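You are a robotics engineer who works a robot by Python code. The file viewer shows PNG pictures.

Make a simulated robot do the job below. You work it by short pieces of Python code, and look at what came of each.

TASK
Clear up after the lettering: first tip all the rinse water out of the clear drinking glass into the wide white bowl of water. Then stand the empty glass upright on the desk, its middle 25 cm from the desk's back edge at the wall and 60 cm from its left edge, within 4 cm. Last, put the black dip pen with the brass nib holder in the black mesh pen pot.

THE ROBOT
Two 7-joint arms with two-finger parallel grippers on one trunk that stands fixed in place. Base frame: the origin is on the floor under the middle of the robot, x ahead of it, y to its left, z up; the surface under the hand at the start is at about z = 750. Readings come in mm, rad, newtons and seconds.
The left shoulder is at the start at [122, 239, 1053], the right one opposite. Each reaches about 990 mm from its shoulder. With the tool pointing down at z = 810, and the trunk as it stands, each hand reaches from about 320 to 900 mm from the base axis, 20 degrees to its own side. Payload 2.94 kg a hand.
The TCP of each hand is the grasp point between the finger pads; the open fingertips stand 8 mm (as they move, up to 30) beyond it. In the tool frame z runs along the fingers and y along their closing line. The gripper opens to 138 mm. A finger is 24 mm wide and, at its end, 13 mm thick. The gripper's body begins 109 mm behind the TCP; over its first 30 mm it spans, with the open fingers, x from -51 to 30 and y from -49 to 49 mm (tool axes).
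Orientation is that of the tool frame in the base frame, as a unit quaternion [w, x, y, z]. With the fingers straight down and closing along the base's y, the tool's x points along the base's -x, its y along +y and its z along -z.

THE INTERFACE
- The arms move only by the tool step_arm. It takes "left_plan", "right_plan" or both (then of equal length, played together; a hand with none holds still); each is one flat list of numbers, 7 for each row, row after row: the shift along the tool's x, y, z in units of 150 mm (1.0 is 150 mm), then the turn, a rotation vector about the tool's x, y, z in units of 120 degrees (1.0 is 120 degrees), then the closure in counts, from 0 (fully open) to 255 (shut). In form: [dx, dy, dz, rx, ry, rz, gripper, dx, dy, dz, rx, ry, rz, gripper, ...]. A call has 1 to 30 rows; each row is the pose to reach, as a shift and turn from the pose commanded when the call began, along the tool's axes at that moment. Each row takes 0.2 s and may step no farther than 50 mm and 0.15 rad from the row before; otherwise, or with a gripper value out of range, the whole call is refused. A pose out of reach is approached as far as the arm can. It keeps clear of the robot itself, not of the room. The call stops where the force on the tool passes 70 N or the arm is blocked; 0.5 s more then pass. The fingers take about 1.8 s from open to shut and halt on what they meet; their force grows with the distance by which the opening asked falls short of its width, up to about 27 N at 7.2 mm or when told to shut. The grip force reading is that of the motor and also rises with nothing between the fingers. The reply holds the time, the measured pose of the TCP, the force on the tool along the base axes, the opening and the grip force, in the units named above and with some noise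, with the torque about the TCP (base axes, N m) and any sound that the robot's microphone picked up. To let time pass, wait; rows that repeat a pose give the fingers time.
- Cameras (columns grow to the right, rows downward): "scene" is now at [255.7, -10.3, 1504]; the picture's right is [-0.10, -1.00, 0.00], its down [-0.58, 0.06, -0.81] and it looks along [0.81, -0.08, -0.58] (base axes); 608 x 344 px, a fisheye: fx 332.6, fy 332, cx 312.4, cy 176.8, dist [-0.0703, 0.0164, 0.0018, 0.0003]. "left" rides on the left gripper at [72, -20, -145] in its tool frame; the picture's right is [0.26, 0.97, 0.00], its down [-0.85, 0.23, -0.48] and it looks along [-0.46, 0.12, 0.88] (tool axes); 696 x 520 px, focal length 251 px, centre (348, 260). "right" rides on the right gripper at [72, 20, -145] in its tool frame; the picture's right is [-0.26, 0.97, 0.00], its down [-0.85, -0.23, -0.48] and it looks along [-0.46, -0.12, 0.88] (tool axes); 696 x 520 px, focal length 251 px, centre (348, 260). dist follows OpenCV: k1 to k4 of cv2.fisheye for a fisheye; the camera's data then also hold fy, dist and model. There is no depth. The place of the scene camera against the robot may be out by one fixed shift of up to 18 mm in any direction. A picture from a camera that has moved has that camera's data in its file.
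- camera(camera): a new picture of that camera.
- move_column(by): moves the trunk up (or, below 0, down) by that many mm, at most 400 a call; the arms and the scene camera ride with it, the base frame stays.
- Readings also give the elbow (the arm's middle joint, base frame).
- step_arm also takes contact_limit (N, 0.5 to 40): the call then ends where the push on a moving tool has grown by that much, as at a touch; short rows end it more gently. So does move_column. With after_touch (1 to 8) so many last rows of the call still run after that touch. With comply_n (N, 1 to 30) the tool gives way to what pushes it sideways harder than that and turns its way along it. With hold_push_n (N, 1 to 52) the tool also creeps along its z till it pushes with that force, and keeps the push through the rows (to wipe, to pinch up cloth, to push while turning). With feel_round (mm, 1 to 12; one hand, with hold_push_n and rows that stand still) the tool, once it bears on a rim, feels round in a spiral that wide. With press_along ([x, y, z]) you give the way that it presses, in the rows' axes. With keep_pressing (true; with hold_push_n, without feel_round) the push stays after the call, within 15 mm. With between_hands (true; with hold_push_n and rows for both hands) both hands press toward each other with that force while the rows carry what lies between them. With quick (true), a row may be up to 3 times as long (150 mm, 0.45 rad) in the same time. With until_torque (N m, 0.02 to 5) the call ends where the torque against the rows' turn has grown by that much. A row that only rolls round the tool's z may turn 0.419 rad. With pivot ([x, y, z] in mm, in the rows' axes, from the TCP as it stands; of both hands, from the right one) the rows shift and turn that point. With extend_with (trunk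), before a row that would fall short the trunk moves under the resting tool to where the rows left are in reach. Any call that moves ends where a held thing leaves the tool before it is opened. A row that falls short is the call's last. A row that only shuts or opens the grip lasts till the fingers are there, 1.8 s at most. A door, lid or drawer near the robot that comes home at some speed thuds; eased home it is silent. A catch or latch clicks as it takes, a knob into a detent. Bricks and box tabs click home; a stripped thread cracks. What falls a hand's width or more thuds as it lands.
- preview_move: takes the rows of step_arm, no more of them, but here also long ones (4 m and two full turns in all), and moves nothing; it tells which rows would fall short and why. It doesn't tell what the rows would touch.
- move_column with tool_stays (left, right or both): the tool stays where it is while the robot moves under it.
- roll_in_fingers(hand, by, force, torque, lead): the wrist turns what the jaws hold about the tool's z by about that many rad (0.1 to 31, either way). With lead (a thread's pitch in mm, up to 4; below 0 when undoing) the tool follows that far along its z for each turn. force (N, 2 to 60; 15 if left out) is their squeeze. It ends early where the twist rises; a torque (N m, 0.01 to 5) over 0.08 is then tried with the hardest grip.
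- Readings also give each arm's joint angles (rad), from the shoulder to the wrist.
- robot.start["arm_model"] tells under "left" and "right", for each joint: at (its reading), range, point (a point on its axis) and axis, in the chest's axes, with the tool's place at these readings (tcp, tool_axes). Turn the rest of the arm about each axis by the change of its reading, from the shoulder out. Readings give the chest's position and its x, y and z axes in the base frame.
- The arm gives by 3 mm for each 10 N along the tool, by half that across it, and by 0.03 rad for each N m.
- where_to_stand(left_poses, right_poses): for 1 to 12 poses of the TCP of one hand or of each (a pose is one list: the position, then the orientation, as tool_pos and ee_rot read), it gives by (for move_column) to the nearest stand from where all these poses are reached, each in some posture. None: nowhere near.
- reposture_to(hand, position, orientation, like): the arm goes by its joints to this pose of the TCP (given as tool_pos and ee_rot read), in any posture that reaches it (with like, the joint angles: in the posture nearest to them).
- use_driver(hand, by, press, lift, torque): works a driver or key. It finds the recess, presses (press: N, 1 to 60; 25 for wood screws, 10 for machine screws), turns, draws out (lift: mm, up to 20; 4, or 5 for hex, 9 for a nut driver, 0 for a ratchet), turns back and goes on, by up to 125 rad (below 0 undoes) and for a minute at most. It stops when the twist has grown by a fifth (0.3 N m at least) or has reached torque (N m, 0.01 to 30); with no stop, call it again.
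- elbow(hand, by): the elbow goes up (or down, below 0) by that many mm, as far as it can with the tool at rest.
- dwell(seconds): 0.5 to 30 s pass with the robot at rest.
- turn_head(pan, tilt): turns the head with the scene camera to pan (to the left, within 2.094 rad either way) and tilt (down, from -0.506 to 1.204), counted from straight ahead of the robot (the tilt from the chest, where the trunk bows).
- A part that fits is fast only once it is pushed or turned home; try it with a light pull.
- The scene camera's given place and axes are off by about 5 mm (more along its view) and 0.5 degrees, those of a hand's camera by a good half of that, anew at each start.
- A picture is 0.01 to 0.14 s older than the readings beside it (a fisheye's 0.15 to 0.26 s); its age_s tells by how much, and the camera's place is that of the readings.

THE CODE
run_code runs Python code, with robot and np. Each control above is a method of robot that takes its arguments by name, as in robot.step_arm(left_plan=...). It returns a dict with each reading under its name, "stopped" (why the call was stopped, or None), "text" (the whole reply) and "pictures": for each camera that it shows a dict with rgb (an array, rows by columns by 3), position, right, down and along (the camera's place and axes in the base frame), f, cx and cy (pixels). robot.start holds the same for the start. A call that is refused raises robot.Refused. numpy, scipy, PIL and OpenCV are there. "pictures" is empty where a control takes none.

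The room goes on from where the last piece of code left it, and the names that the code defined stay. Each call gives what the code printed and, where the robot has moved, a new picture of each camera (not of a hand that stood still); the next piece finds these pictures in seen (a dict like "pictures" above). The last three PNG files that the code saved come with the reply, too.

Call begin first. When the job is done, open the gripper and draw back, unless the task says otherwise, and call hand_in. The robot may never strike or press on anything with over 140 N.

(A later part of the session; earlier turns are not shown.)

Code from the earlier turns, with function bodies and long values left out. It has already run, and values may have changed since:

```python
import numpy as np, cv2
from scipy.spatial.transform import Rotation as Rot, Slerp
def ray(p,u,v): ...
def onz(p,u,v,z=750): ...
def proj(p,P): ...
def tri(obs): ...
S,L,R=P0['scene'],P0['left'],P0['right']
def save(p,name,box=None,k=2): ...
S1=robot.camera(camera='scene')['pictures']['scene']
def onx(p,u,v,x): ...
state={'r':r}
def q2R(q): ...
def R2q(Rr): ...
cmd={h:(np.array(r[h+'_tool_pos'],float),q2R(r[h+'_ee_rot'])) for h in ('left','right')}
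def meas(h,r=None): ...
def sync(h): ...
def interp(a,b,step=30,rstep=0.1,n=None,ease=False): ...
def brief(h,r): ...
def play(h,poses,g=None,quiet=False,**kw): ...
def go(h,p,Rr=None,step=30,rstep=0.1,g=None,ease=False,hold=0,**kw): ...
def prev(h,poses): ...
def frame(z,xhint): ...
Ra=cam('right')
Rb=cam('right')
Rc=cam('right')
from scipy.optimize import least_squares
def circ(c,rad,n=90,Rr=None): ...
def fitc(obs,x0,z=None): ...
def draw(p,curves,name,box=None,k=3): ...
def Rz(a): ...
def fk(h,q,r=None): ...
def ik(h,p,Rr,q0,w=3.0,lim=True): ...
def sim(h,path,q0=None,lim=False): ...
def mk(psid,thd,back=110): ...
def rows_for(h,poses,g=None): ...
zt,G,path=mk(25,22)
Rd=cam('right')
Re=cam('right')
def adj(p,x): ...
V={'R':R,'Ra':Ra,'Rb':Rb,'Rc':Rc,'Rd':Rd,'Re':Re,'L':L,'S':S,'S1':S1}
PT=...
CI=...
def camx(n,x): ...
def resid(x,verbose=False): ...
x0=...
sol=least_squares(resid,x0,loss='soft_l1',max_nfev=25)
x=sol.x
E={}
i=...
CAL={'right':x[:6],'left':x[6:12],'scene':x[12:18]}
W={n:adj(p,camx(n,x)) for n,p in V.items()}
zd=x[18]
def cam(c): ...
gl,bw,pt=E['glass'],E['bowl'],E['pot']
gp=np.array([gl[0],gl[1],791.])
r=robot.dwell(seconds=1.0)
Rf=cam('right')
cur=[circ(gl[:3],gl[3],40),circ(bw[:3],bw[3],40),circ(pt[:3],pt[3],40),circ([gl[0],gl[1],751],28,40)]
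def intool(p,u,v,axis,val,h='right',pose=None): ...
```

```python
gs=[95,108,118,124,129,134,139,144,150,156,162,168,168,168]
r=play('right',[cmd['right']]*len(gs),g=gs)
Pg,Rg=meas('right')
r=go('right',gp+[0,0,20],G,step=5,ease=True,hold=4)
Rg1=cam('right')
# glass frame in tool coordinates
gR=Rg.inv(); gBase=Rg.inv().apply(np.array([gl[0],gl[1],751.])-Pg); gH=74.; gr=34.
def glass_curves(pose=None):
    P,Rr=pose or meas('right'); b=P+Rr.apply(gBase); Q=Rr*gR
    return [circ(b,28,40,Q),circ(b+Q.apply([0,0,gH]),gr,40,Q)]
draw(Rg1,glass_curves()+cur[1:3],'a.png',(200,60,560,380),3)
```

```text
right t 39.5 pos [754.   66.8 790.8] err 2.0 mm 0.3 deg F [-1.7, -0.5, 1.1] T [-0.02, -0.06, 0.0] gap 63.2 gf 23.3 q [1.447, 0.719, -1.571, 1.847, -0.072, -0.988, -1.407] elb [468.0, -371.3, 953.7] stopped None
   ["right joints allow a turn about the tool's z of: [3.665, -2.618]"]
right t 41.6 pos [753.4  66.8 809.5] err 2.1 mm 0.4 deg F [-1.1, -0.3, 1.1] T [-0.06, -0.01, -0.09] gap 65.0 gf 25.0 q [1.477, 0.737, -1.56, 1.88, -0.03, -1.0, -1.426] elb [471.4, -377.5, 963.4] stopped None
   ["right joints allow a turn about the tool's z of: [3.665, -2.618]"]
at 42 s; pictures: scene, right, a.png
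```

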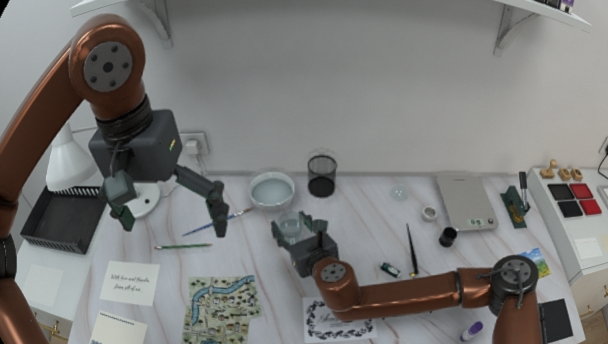

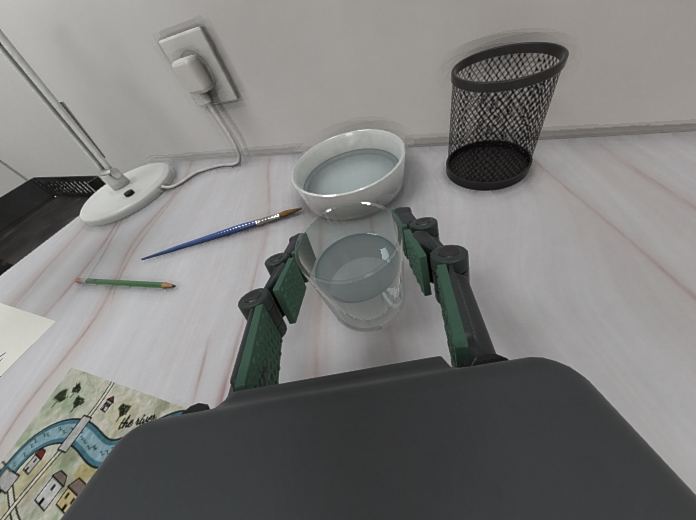

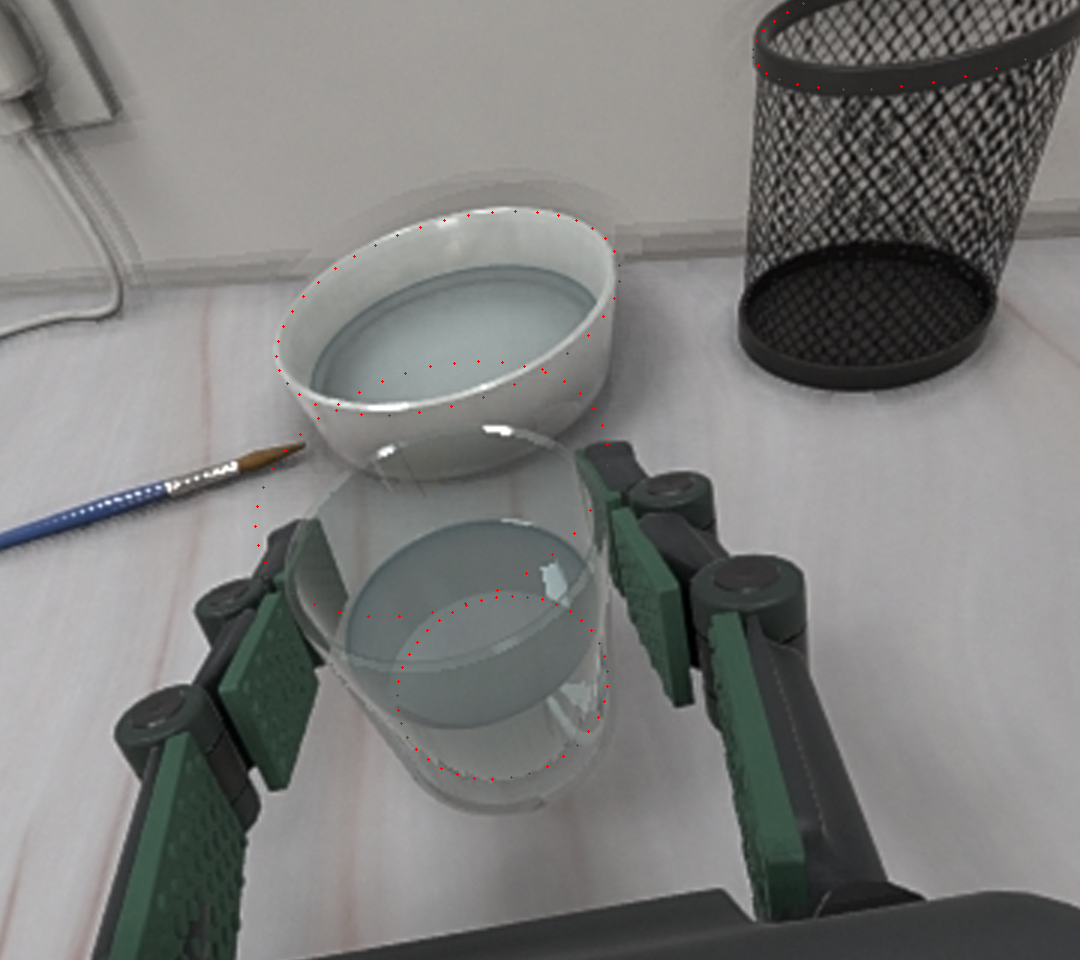

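```python
r=robot.dwell(seconds=1.5); state['r']=r; brief('right',r)
Rg2=cam('right')
draw(Rg2,cur,'a.png',(220,160,500,380),4)
Lg=cam('left'); draw(Lg,cur,'b.png',(170,200,330,330),6)
Sg=cam('scene'); draw(Sg,cur,'c.png',(230,160,380,300),6)
```

```text
right t 43.1 pos [753.5  66.7 809.5] err 2.1 mm 0.4 deg F [0.4, -1.3, 1.9] T [-0.09, -0.05, -0.03] gap 65.2 gf 26.4 q [1.478, 0.737, -1.562, 1.88, -0.03, -1.002, -1.426] elb [473.5, -377.2, 960.2] stopped None
at 43 s; pictures: scene, a.png, b.png, c.png
```

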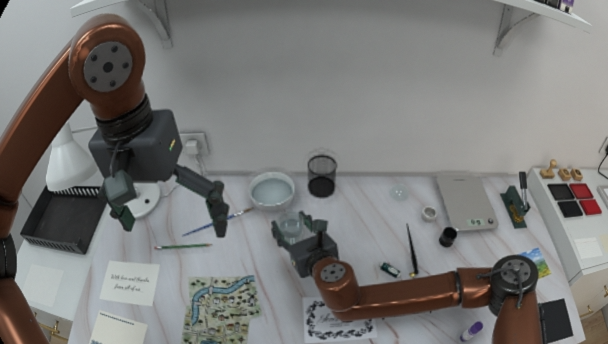

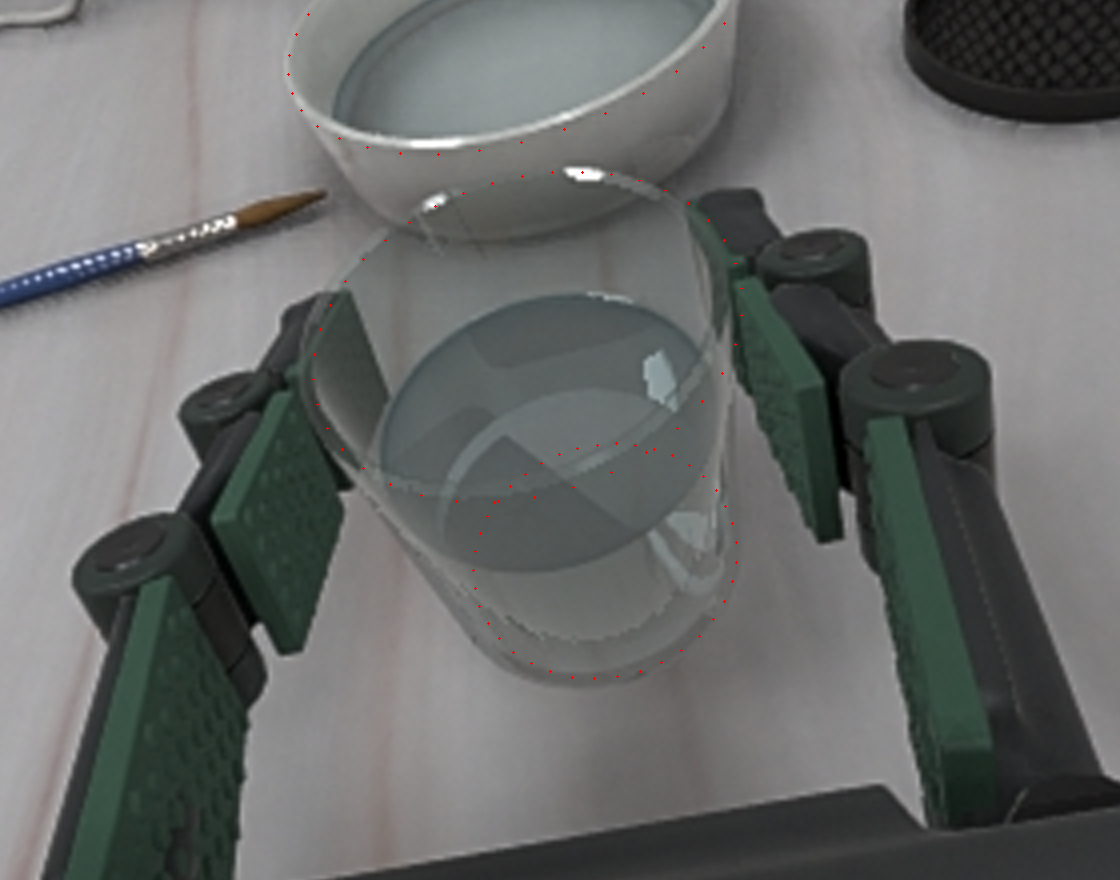

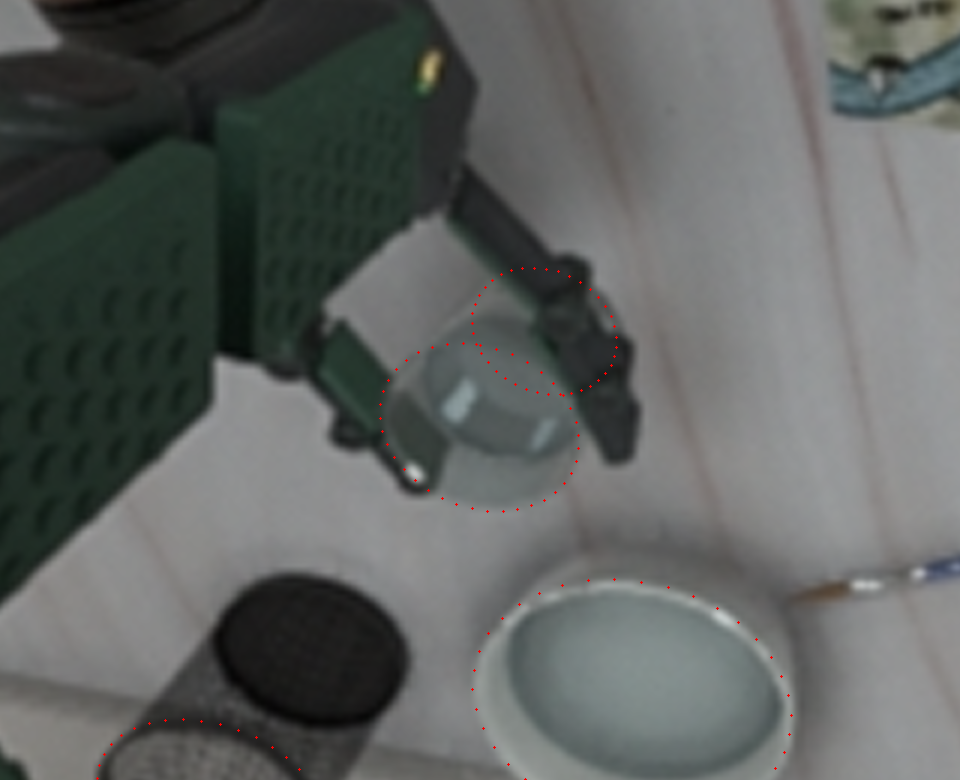

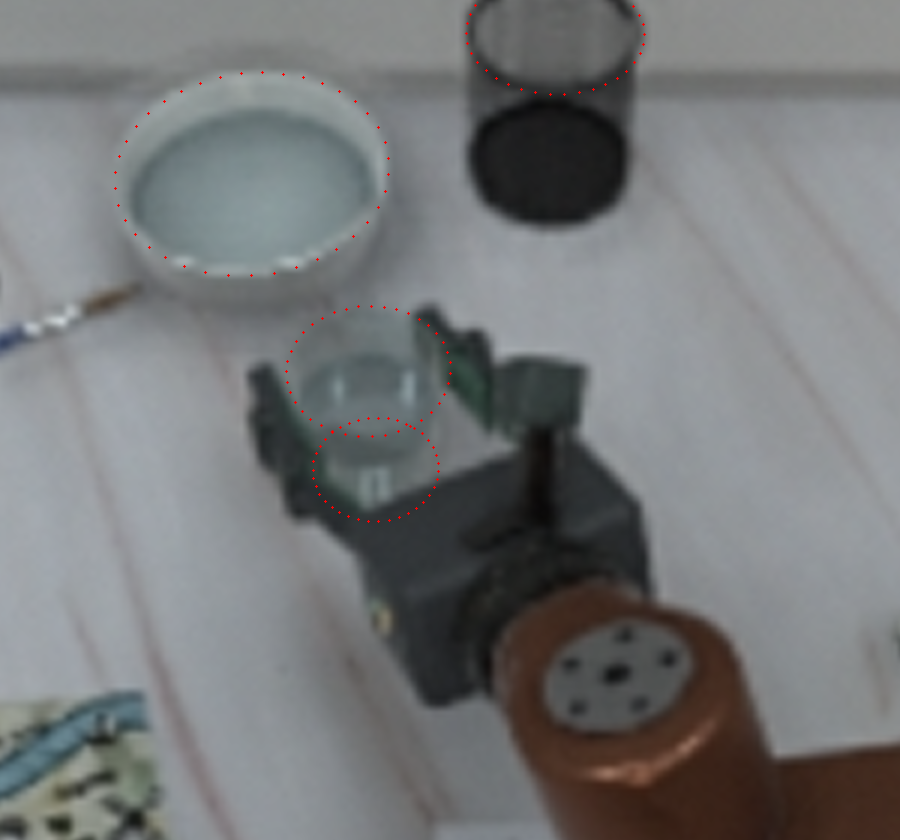

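```python
play('right',[cmd['right']]*6,g=[150,135,125,110,100,90])
r=robot.dwell(seconds=1.0); state['r']=r; brief('right',r)
gp=np.array([gl[0]-1,gl[1],786.])
go('right',gp,G,step=8,ease=True,contact_limit=6)
r=robot.dwell(seconds=1.0); state['r']=r; brief('right',r)
gs=[105,118,126,132,138,144,150,160,175,200,255,255,255]
r=play('right',[cmd['right']]*len(gs),g=gs)
r=robot.dwell(seconds=1.5); state['r']=r; brief('right',r)
Rh=cam('right'); draw(Rh,cur,'a.png',(220,140,500,360),4)
for dz in (2,4,7):
    go('right',gp+[0,0,dz],G,step=2,hold=4)
Ri=cam('right'); draw(Ri,cur,'b.png',(220,140,500,360),4)
```

```text
right t 45.3 pos [753.8  66.6 809.4] err 2.3 mm 0.2 deg F [0.6, -0.4, 0.3] T [0.04, 0.0, 0.03] gap 89.2 gf 0.1 q [1.478, 0.738, -1.56, 1.88, -0.028, -0.998, -1.428] elb [467.6, -376.6, 964.1] stopped None
   ["right joints allow a turn about the tool's z of: [3.665, -2.618]"]
right t 46.3 pos [753.9  66.5 809.6] err 2.2 mm 0.2 deg F [0.7, -0.9, -0.1] T [-0.02, -0.02, -0.01] gap 89.2 gf 0.1 q [1.478, 0.738, -1.56, 1.88, -0.028, -0.998, -1.428] elb [467.6, -376.6, 964.1] stopped None
right t 48.1 pos [752.   66.3 785.3] err 1.1 mm 0.2 deg F [-0.5, -0.1, -0.4] T [0.01, 0.0, 0.01] gap 89.2 gf 0.0 q [1.436, 0.717, -1.571, 1.845, -0.084, -0.986, -1.407] elb [465.4, -373.4, 946.0] stopped None
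   ["right joints allow a turn about the tool's z of: [3.665, -2.618]"]
right t 49.1 pos [752.2  66.1 785.3] err 1.2 mm 0.2 deg F [-0.4, 0.3, 0.0] T [-0.04, 0.01, -0.01] gap 89.2 gf 0.1 q [1.436, 0.717, -1.571, 1.845, -0.084, -0.986, -1.407] elb [466.5, -374.5, 945.0] stopped None
right t 52.4 pos [751.8  66.4 785.6] err 0.8 mm 0.5 deg F [1.6, -0.6, 1.6] T [-0.12, -0.04, 0.02] gap 62.8 gf 26.0 q [1.436, 0.716, -1.571, 1.847, -0.082, -0.988, -1.41] elb [465.4, -373.3, 946.1] stopped None
   ["right joints allow a turn about the tool's z of: [3.665, -2.618]"]
right t 53.9 pos [751.8  66.4 785.6] err 0.8 mm 0.5 deg F [1.1, 1.0, 2.0] T [-0.13, -0.05, 0.06] gap 62.8 gf 25.5 q [1.436, 0.716, -1.571, 1.847, -0.082, -0.99, -1.41] elb [465.4, -373.3, 946.1] stopped None
right t 54.9 pos [752.4  66.  786.7] err 1.7 mm 0.1 deg F [-0.7, -0.1, -1.2] T [0.02, -0.02, -0.03] gap 62.8 gf 26.0 q [1.44, 0.717, -1.569, 1.848, -0.077, -0.99, -1.408] elb [465.9, -374.6, 946.2] stopped None
   ["right joints allow a turn about the tool's z of: [3.665, -2.618]"]
right t 56.0 pos [752.9  66.3 789.3] err 1.8 mm 0.2 deg F [0.5, 0.7, -2.1] T [-0.01, 0.0, -0.01] gap 62.8 gf 25.8 q [1.442, 0.717, -1.567, 1.848, -0.073, -0.988, -1.41] elb [465.9, -374.6, 946.2] stopped None
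   ["right joints allow a turn about the tool's z of: [3.665, -2.618]"]
right t 57.5 pos [752.7  66.1 792. ] err 1.8 mm 0.2 deg F [-0.1, 0.2, -2.7] T [-0.01, 0.02, 0.03] gap 62.8 gf 26.1 q [1.447, 0.723, -1.566, 1.855, -0.066, -0.991, -1.414] elb [463.9, -376.8, 953.4] stopped None
   ["right joints allow a turn about the tool's z of: [3.665, -2.618]"]
at 58 s; pictures: scene, right, a.png, b.png
```

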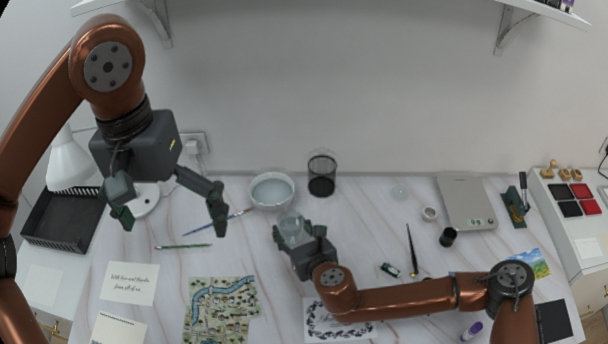

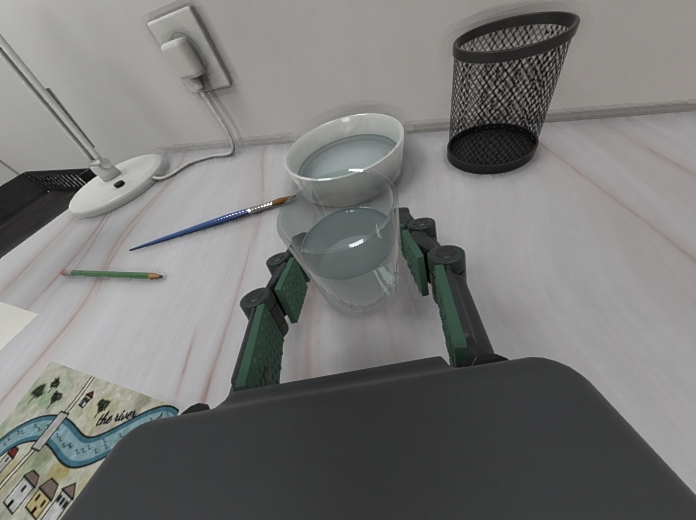

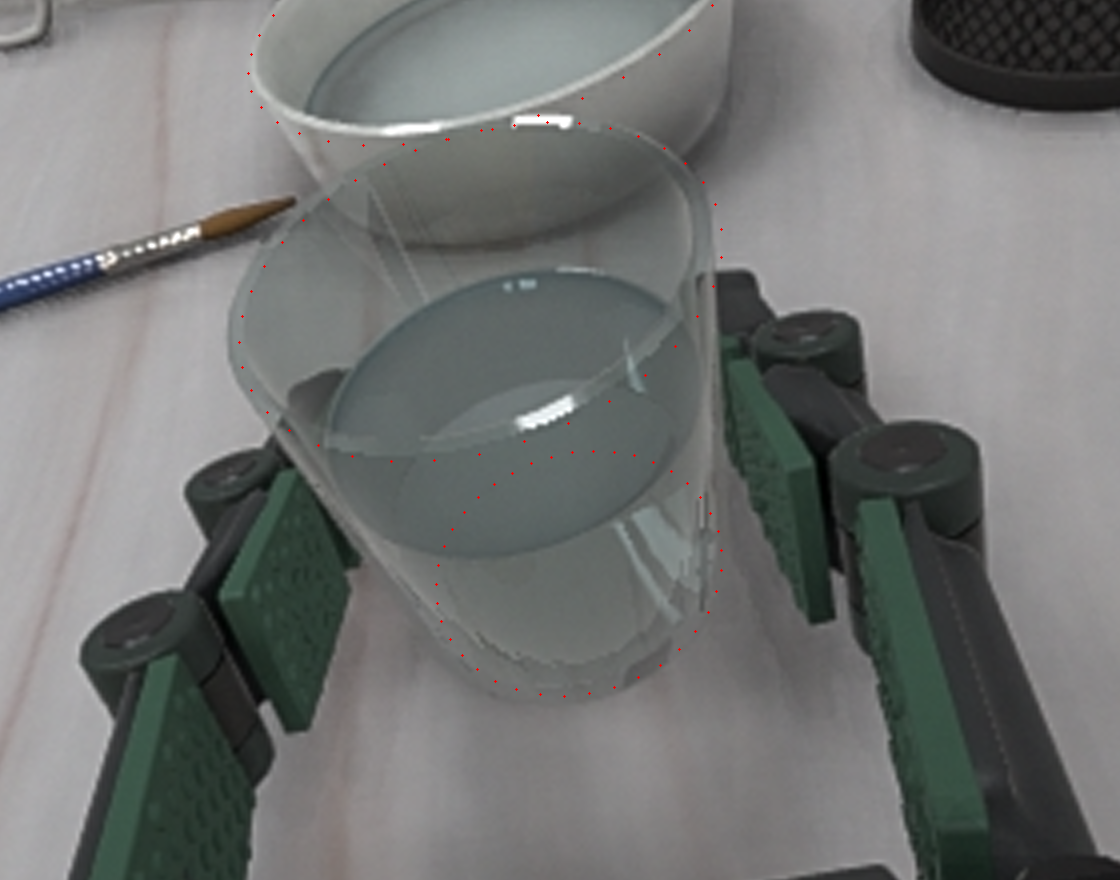

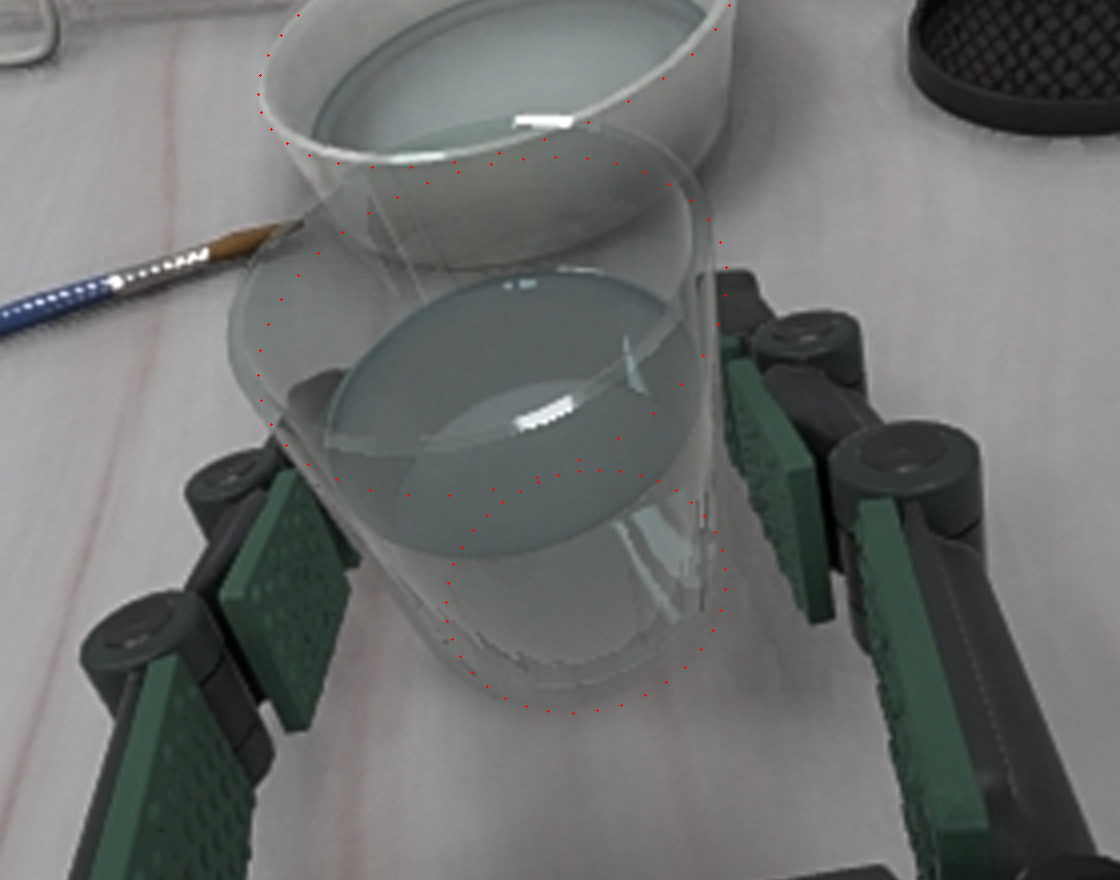

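```python
Pg=np.array([751.8,66.4,785.6]); Rg=G
gR=Rg.inv(); gBase=Rg.inv().apply(np.array([752.5,66.8,751.])-Pg); gH=74.5; gr=34.2
def box(x,y,z,n=5): return np.array([[a,b,c] for a in np.linspace(*x,n) for b in np.linspace(*y,n) for c in np.linspace(*z,n)])
glass_t=np.vstack([circ(gBase+gR.apply([0,0,gH*t]),28.5+6*t,36,gR) for t in np.linspace(0,1,10)])
rim_t=circ(gBase+gR.apply([0,0,gH]),gr,361,gR)
fing=np.vstack([box((-13,13),(31,46),(-15,30)),box((-18,18),(31,55),(-70,-5),7),box((-18,18),(25,55),(-110,-70))]); fing=np.vstack([fing,fing*[1,-1,1]])
body=np.vstack([box((-55,35),(-52,52),(-200,-109)),box((50,100),(-5,45),(-175,-135)),box((-55,55),(-55,55),(-310,-200))])
allp=np.vstack([glass_t,fing,body])
def clear(P,Rr):
    X=P+Rr.apply(allp)
    rr=np.hypot(X[:,0]-bw[0],X[:,1]-bw[1]); db=np.hypot(np.maximum(rr-67,0),np.maximum(X[:,2]-793,0)).min()
    rp=np.hypot(X[:,0]-pt[0],X[:,1]-pt[1]); dp=np.hypot(np.maximum(rp-42,0),np.maximum(X[:,2]-850,0)).min()
    return db,dp,X[:,2].min()-751,988-X[:,0].max()
def lipof(Rr):
    Y=Rr.apply(rim_t); return Y[Y[:,2].argmin()]
dpour=np.array([np.sin(np.radians(25)),-np.cos(np.radians(25)),0])
tab=[]
for phi in (20,30,40,50,60,70,80,90,100,110,120,130,140):
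    Rr=G*Rz(phi); l=lipof(Rr); u=(Rr*gR).apply([0,0,1])
    for z in range(800,900):
        P=np.array([bw[0],bw[1],z])-12*dpour-l
        c=clear(P,Rr)
        if c[0]>=12: break
    print(phi,'tilt %.0f'%np.degrees(np.arccos(u[2])),'dir %.0f'%np.degrees(np.arctan2(u[1],u[0])),'lip z',z,'P',P,np.array(c))
```

```text
20 tilt 19 dir -69 lip z 874 P [874.1 181.9 847. ] [ 12.2 104.5  54.2  69.7]
30 tilt 28 dir -71 lip z 869 P [874.3 186.  849.6] [ 12.7 109.2  54.7  72.8]
40 tilt 37 dir -73 lip z 865 P [875.2 189.  853.7] [ 12.8 114.5  54.8  71. ]
50 tilt 46 dir -75 lip z 860 P [876.8 190.7 857.1] [ 12.4 119.4  54.4  69.1]
60 tilt 55 dir -77 lip z 854 P [879.1 191.1 859.4] [ 12.2 114.5  54.2  66.9]
70 tilt 64 dir -80 lip z 847 P [881.3 190.1 860.6] [ 12.2 106.9  54.2  65.5]
80 tilt 73 dir -82 lip z 839 P [884.5 187.9 860.3] [ 12.  102.3  54.   60.1]
90 tilt 82 dir -86 lip z 831 P [886.8 184.3 859.5] [ 12.6 102.7  54.6  54.8]
100 tilt 91 dir -89 lip z 826 P [890.  179.8 860.8] [ 12.5 101.3  54.5  49.4]
110 tilt 99 dir -93 lip z 821 P [892.6 174.3 861.2] [12.8 98.  54.8 45.3]
120 tilt 107 dir -98 lip z 815 P [894.5 168.2 859.7] [12.5 96.3 54.5 42.5]
130 tilt 114 dir -104 lip z 809 P [895.8 161.8 857. ] [12.4 87.1 54.4 41.1]
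140 tilt 121 dir -111 lip z 806 P [896.4 155.5 856.4] [12.8 80.2 54.8 41.3]
at 58 s; pictures: none, as the robot has not moved
```

```python
zl={0:880,20:875,30:870,40:866,50:861,60:855,70:848,80:840,90:833,100:828,110:823,120:820,130:818,140:818}
def pourpose(phi):
    Rr=G*Rz(phi); l=lipof(G*Rz(max(phi,1e-3))) if phi>0 else None
    z=np.interp(phi,list(zl),list(zl.values()))
    off=np.interp(phi,[0,70,110],[15,15,8])
    return np.array([bw[0]-1,bw[1],z])-off*dpour-l,Rr
Pa,Ra_=pourpose(28)
print(Pa)
go('right',[752,66,858],G,step=10,ease=True)
go('right',[Pa[0]-5,Pa[1],858],G,step=9,ease=True)
go('right',Pa,Ra_,step=5,rstep=0.04,ease=True,hold=3)
Rj=cam('right'); draw(Rj,glass_curves()+cur[1:3],'a.png',(160,60,560,400),3)
Lj=cam('left'); draw(Lj,glass_curves()+cur[1:3],'b.png',(200,240,380,380),6)
Sj=cam('scene'); draw(Sj,glass_curves()+cur[1:3],'c.png',(200,120,350,250),6)
prev('right',[pourpose(a) for a in range(30,141,5)])
```

```text
[872.3 188.1 850.1]
right t 59.9 pos [753.8  67.3 857.4] err 2.3 mm 0.1 deg F [-0.2, 0.0, -3.2] T [0.01, 0.0, 0.0] gap 62.8 gf 25.9 q [1.55, 0.773, -1.527, 1.943, 0.08, -1.03, -1.471] elb [472.0, -379.3, 993.7] stopped None
   ["right joints allow a turn about the tool's z of: [3.84, -2.618]"]
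right t 65.8 pos [868.9 189.3 856.6] err 2.4 mm 0.2 deg F [0.2, -0.2, -2.6] T [-0.02, -0.03, -0.02] gap 62.8 gf 25.9 q [1.676, 0.384, -1.538, 1.292, 0.234, -0.778, -1.546] elb [498.3, -230.0, 990.5] stopped None
   ["right joints allow a turn about the tool's z of: [5.934, -2.618]"]
right t 70.3 pos [873.4 190.2 849.8] err 2.4 mm 0.3 deg F [0.5, 0.1, -1.6] T [0.01, -0.01, -0.01] gap 62.8 gf 26.1 q [1.546, 0.33, -1.342, 1.25, 0.188, -0.799, -1.248] elb [491.0, -225.9, 943.1] stopped None
   ["right joints allow a turn about the tool's z of: [5.411, -3.142]"]
every row is in reach
at 71 s; pictures: scene, right, a.png, b.png, c.png
```

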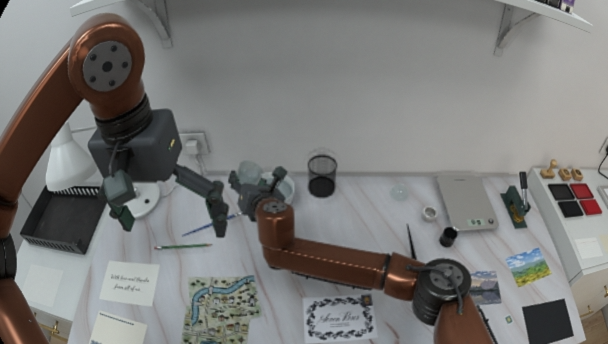

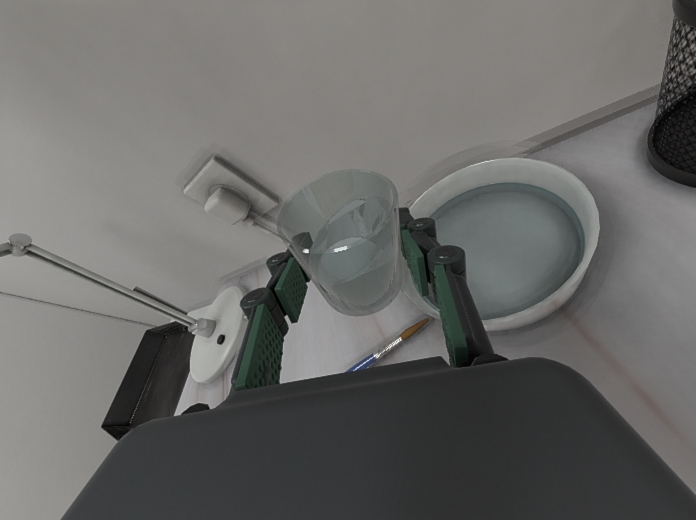

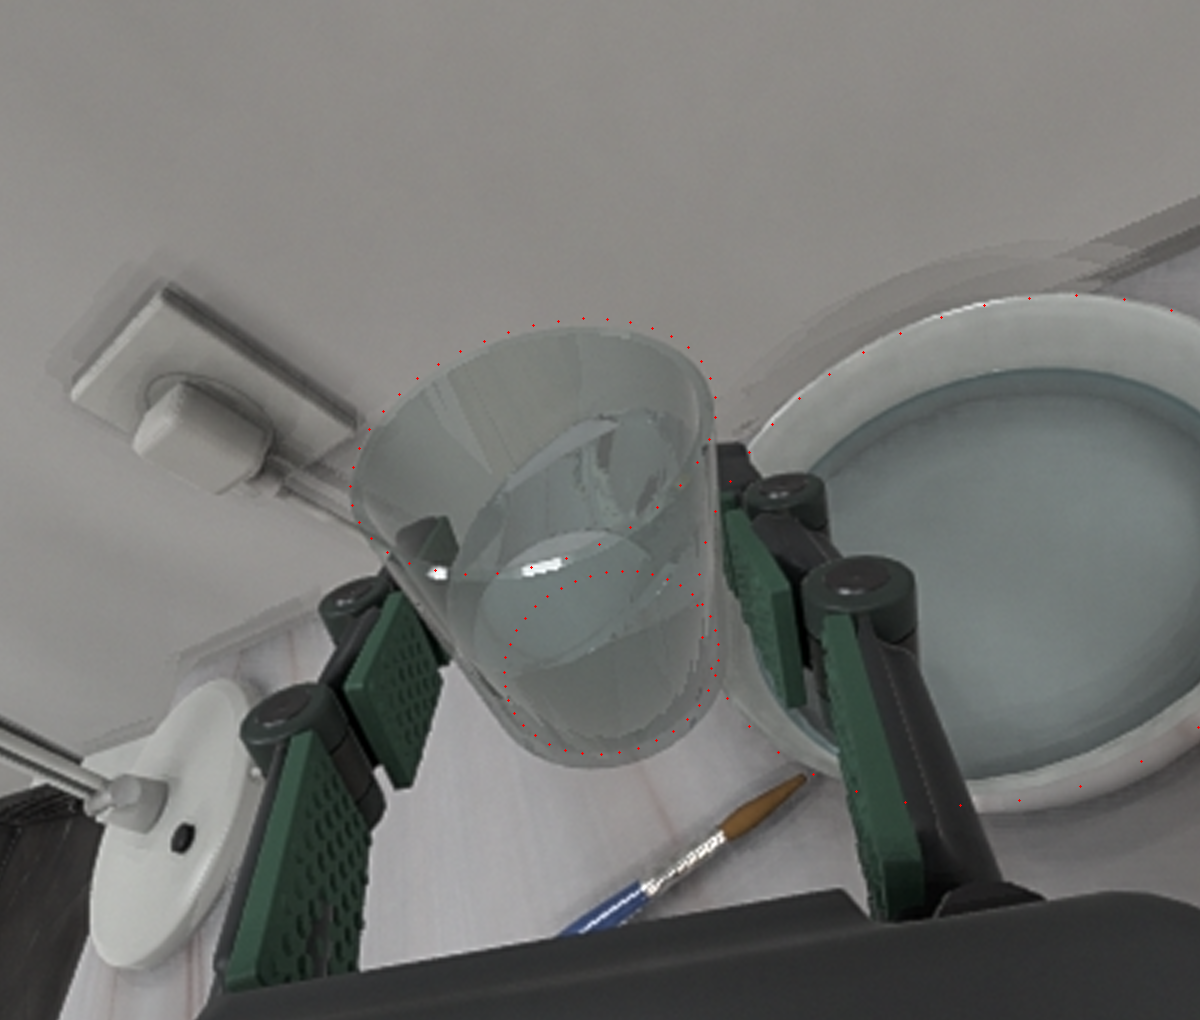

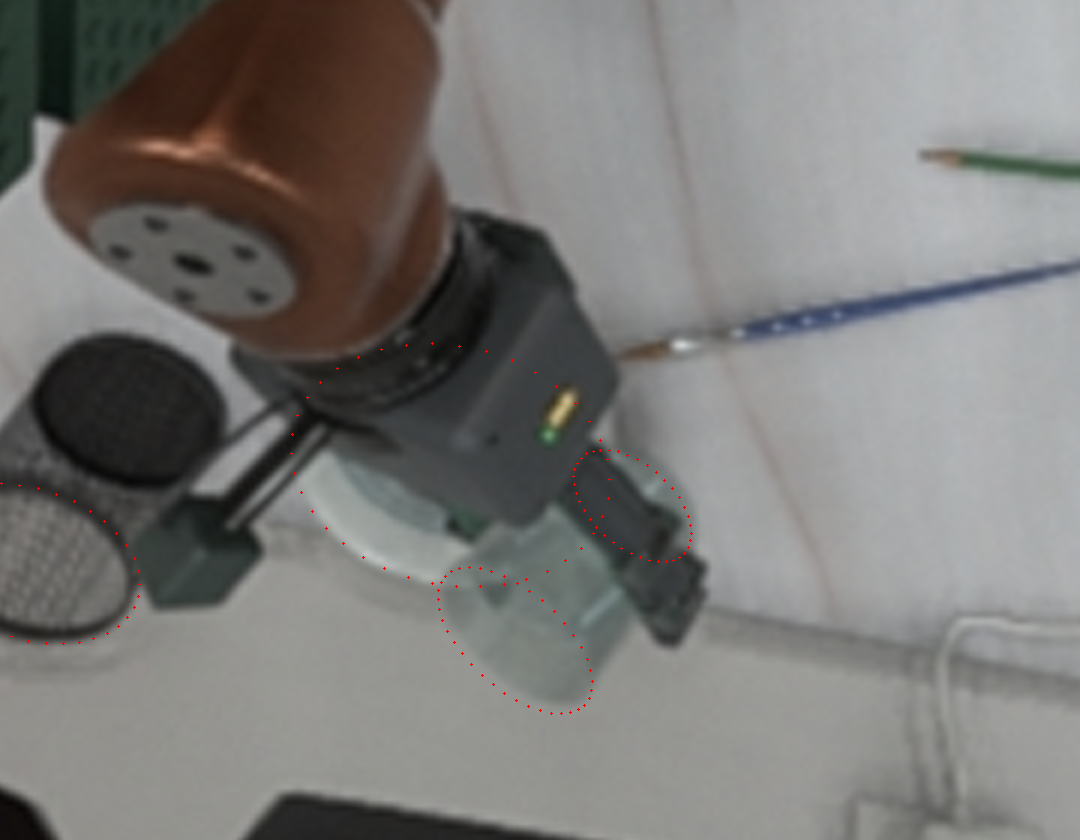

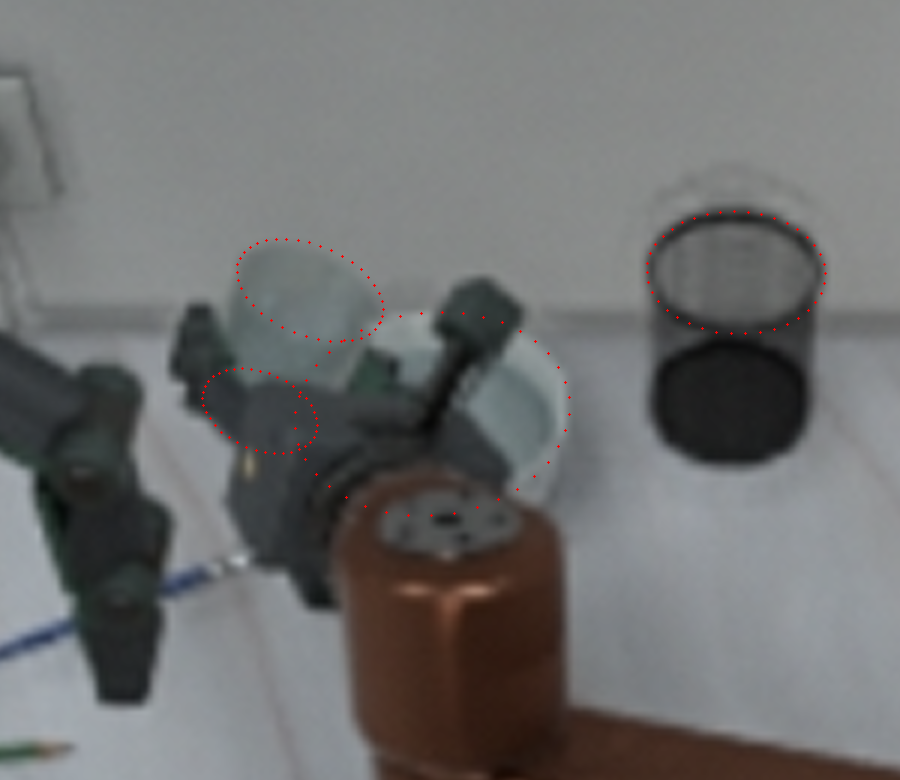

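```python
r=robot.elbow(hand='right',by=110); state['r']=r; brief('right',r)
prev('right',[pourpose(a) for a in range(30,141,5)])
sim('right',[pourpose(a) for a in range(40,141,20)])
P,Rr=meas('right'); print('lip',P+lipof(Rr),'bowl',bw)
```

```text
right t 72.1 pos [873.4 189.9 849.8] err 2.1 mm 0.3 deg F [-0.3, -0.3, -2.9] T [0.01, 0.02, -0.03] gap 62.8 gf 26.0 q [1.852, 0.384, -1.847, 1.265, 0.248, -0.672, -0.733] elb [502.6, -214.3, 1048.5] stopped None
every row is in reach
[873.  191.7 854.7] 1.81 0.38 -1.76 1.26 0.27 -0.70 -0.62 e 0.0 elb [ 499.8 -215.3 1036.5]
[876.8 193.8 860.4] 1.74 0.37 -1.62 1.24 0.27 -0.73 -0.43 e 0.0 elb [ 498.9 -217.9 1010.6]
[883.  189.  861.3] 1.66 0.35 -1.48 1.22 0.26 -0.75 -0.23 e 0.0 elb [ 496.  -221.4  982.1]
[889.9 177.7 862.8] 1.57 0.34 -1.34 1.21 0.24 -0.76 -0.02 e 0.0 elb [ 491.4 -226.8  954.9]
[895.2 164.6 864.7] 1.50 0.33 -1.20 1.22 0.22 -0.78 0.18 e 0.0 elb [ 484.8 -230.7  928.7]
[897.1 151.9 868.4] 1.42 0.31 -1.06 1.24 0.20 -0.81 0.39 e 0.0 elb [ 476.7 -231.6  903.6]
lip [890.4 144.7 870.5] bowl [896.4 129.3 790.6  65.9]
at 72 s; pictures: scene
```

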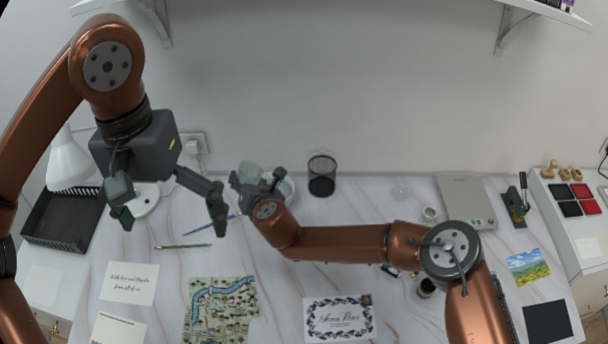

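```python
ps=[pourpose(a) for a in np.linspace(28,100,31)[1:]]
r=play('right',ps)
Rk=cam('right'); save(Rk,'a.png',(160,40,660,400),2.5)
```

```text
right t 79.2 pos [891.5 179.3 862.6] err 2.2 mm 0.1 deg F [0.5, 0.3, -1.2] T [-0.06, 0.01, -0.04] gap 62.8 gf 25.2 q [1.567, 0.344, -1.335, 1.211, 0.229, -0.759, -0.024] elb [492.8, -225.0, 955.7] stopped None
   ["right joints allow a turn about the tool's z of: [4.189, -4.363]"]
at 80 s; pictures: scene, right, a.png
```

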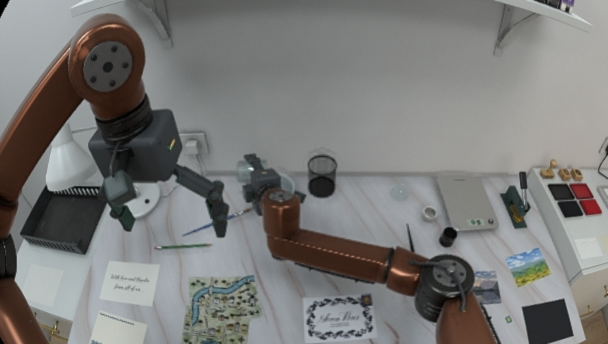

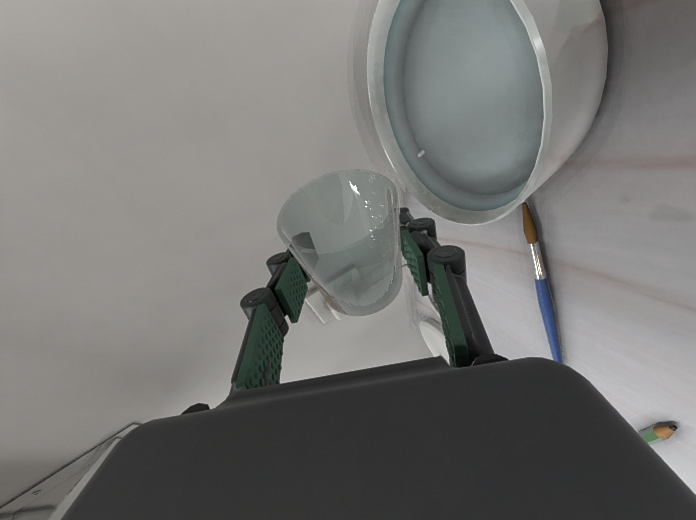

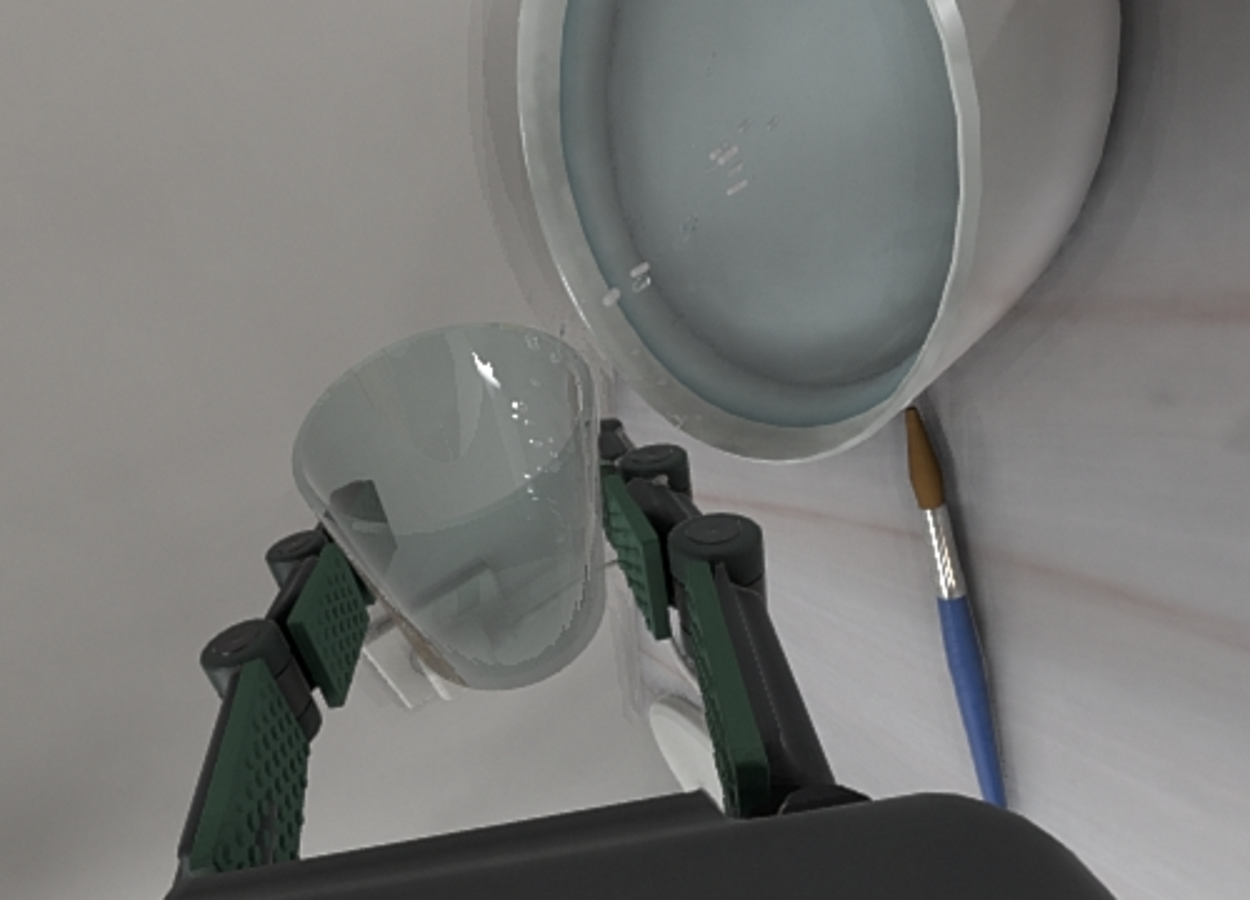

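```python
ps=[pourpose(a) for a in np.linspace(100,140,17)[1:]]
r=play('right',ps)
r=robot.dwell(seconds=6); state['r']=r; brief('right',r)
Rl=cam('right'); save(Rl,'a.png',(160,0,660,400),2.5)
```

```text
right t 85.2 pos [898.4 153.7 867.4] err 2.4 mm 0.3 deg F [1.2, -1.2, -2.0] T [0.0, 0.02, -0.01] gap 62.8 gf 25.4 q [1.412, 0.302, -1.049, 1.237, 0.183, -0.81, 0.387] elb [477.4, -229.9, 902.3] stopped None
   ["right joints allow a turn about the tool's z of: [3.665, -5.236]"]
right t 91.2 pos [898.6 153.5 867.7] err 2.3 mm 0.3 deg F [-0.2, -0.4, -1.5] T [0.0, -0.02, -0.02] gap 62.8 gf 25.5 q [1.412, 0.302, -1.049, 1.237, 0.183, -0.81, 0.386] elb [477.4, -229.9, 902.3] stopped None
at 91 s; pictures: scene, right, a.png
```

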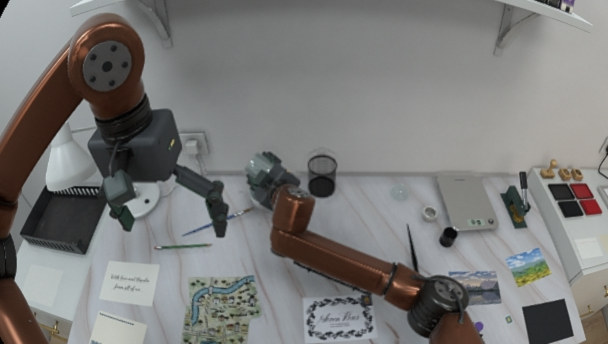

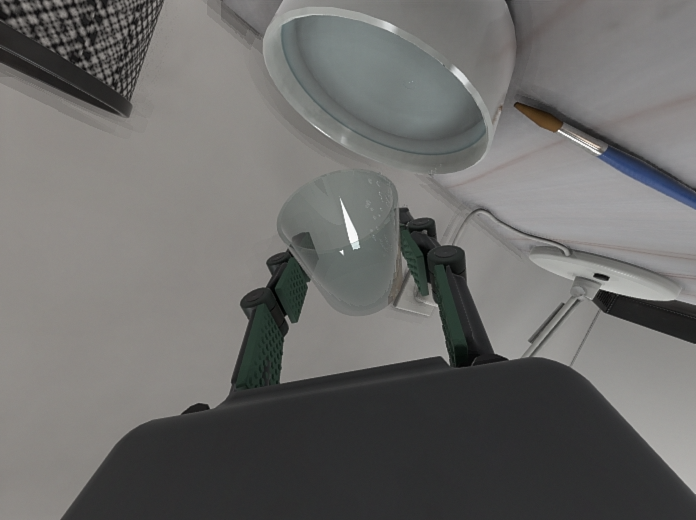

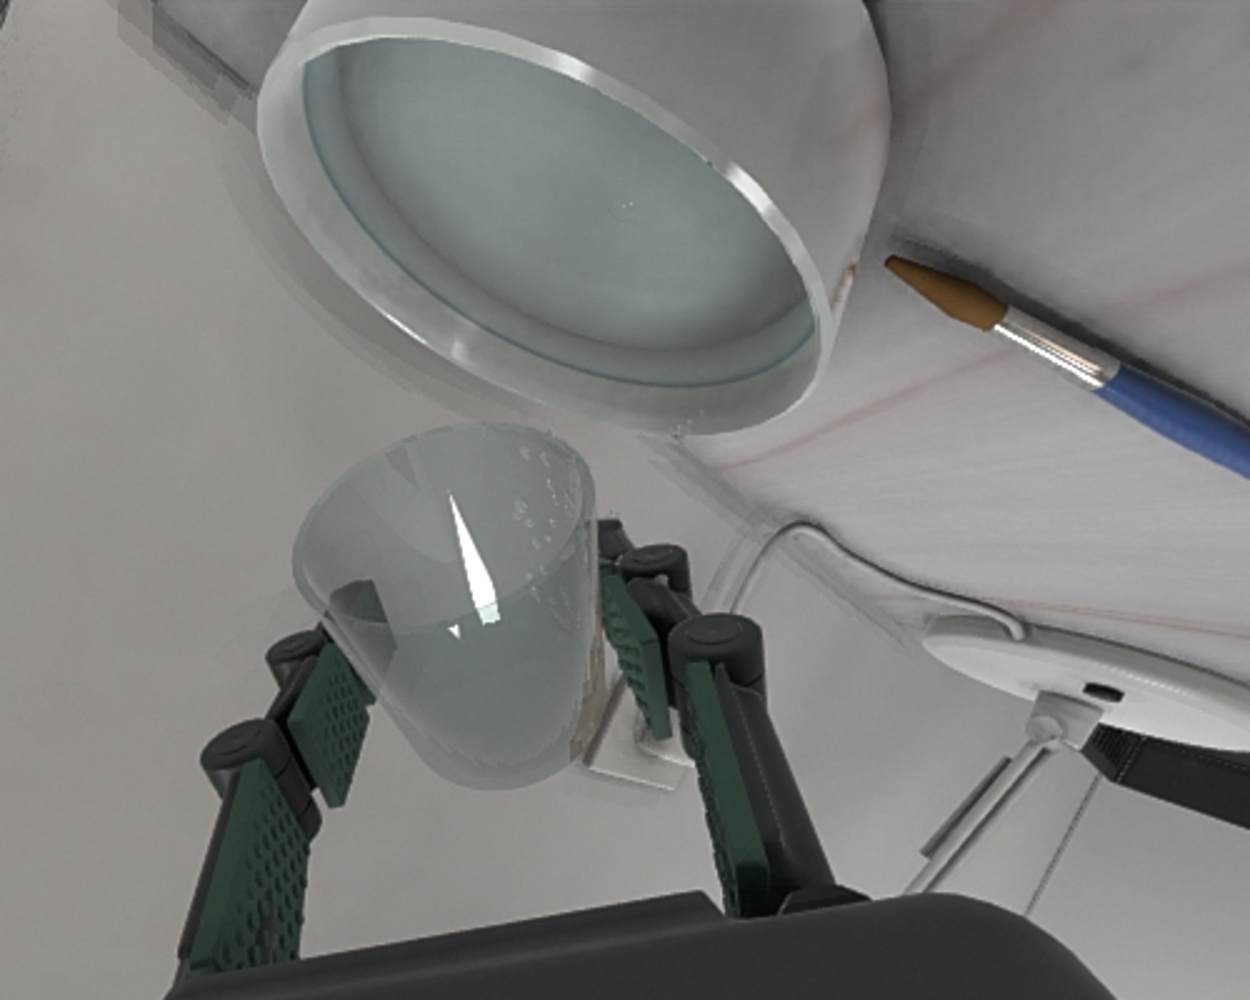

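```python
r=robot.dwell(seconds=3); state['r']=r
ps=[pourpose(a) for a in np.linspace(140,28,29)[1:]]
play('right',ps)
go('right',[868,188,858],G,step=6,rstep=0.06,ease=True)
tgt=np.array([741.,67.])
off=G.apply(gBase)
Pt=np.array([tgt[0]-off[0]-1,tgt[1]-off[1],858])
go('right',Pt,G,step=15,ease=True)
go('right',[Pt[0],Pt[1],800],G,step=12,ease=True,hold=3)
Rm=cam('right'); draw(Rm,glass_curves()+cur[1:3],'a.png',None,2)
```

```text
right t 100.2 pos [872.8 189.4 849.8] err 1.4 mm 0.3 deg F [-0.1, 0.3, -0.8] T [-0.01, 0.02, -0.03] gap 62.8 gf 25.3 q [1.857, 0.382, -1.854, 1.264, 0.251, -0.674, -0.723] elb [500.4, -212.0, 1053.1] stopped None
   ["right joints allow a turn about the tool's z of: [5.411, -3.142]"]
right t 103.1 pos [868.6 188.2 857.4] err 0.9 mm 0.2 deg F [-0.4, -0.3, -1.2] T [0.01, -0.04, 0.0] gap 62.8 gf 25.0 q [1.99, 0.37, -2.046, 1.295, 0.255, -0.635, -1.002] elb [493.4, -198.4, 1097.0] stopped None
   ["right joints allow a turn about the tool's z of: [5.934, -2.618]"]
right t 107.0 pos [741.9  68.6 857.2] err 3.4 mm 0.1 deg F [-0.3, 0.2, -1.8] T [0.01, 0.0, 0.01] gap 62.8 gf 25.4 q [2.026, 0.738, -2.101, 1.965, 0.024, -0.956, -0.888] elb [477.6, -327.4, 1141.9] stopped None
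   ["right joints allow a turn about the tool's z of: [5.411, -2.618]"]
right t 109.3 pos [742.4  67.8 799.7] err 3.3 mm 0.1 deg F [-0.4, 0.5, -0.9] T [-0.01, 0.04, 0.01] gap 62.8 gf 25.4 q [1.918, 0.684, -2.119, 1.895, -0.077, -0.984, -0.843] elb [488.6, -316.8, 1104.1] stopped None
   ["right joints allow a turn about the tool's z of: [5.061, -2.618]"]
at 109 s; pictures: scene, right, a.png
```

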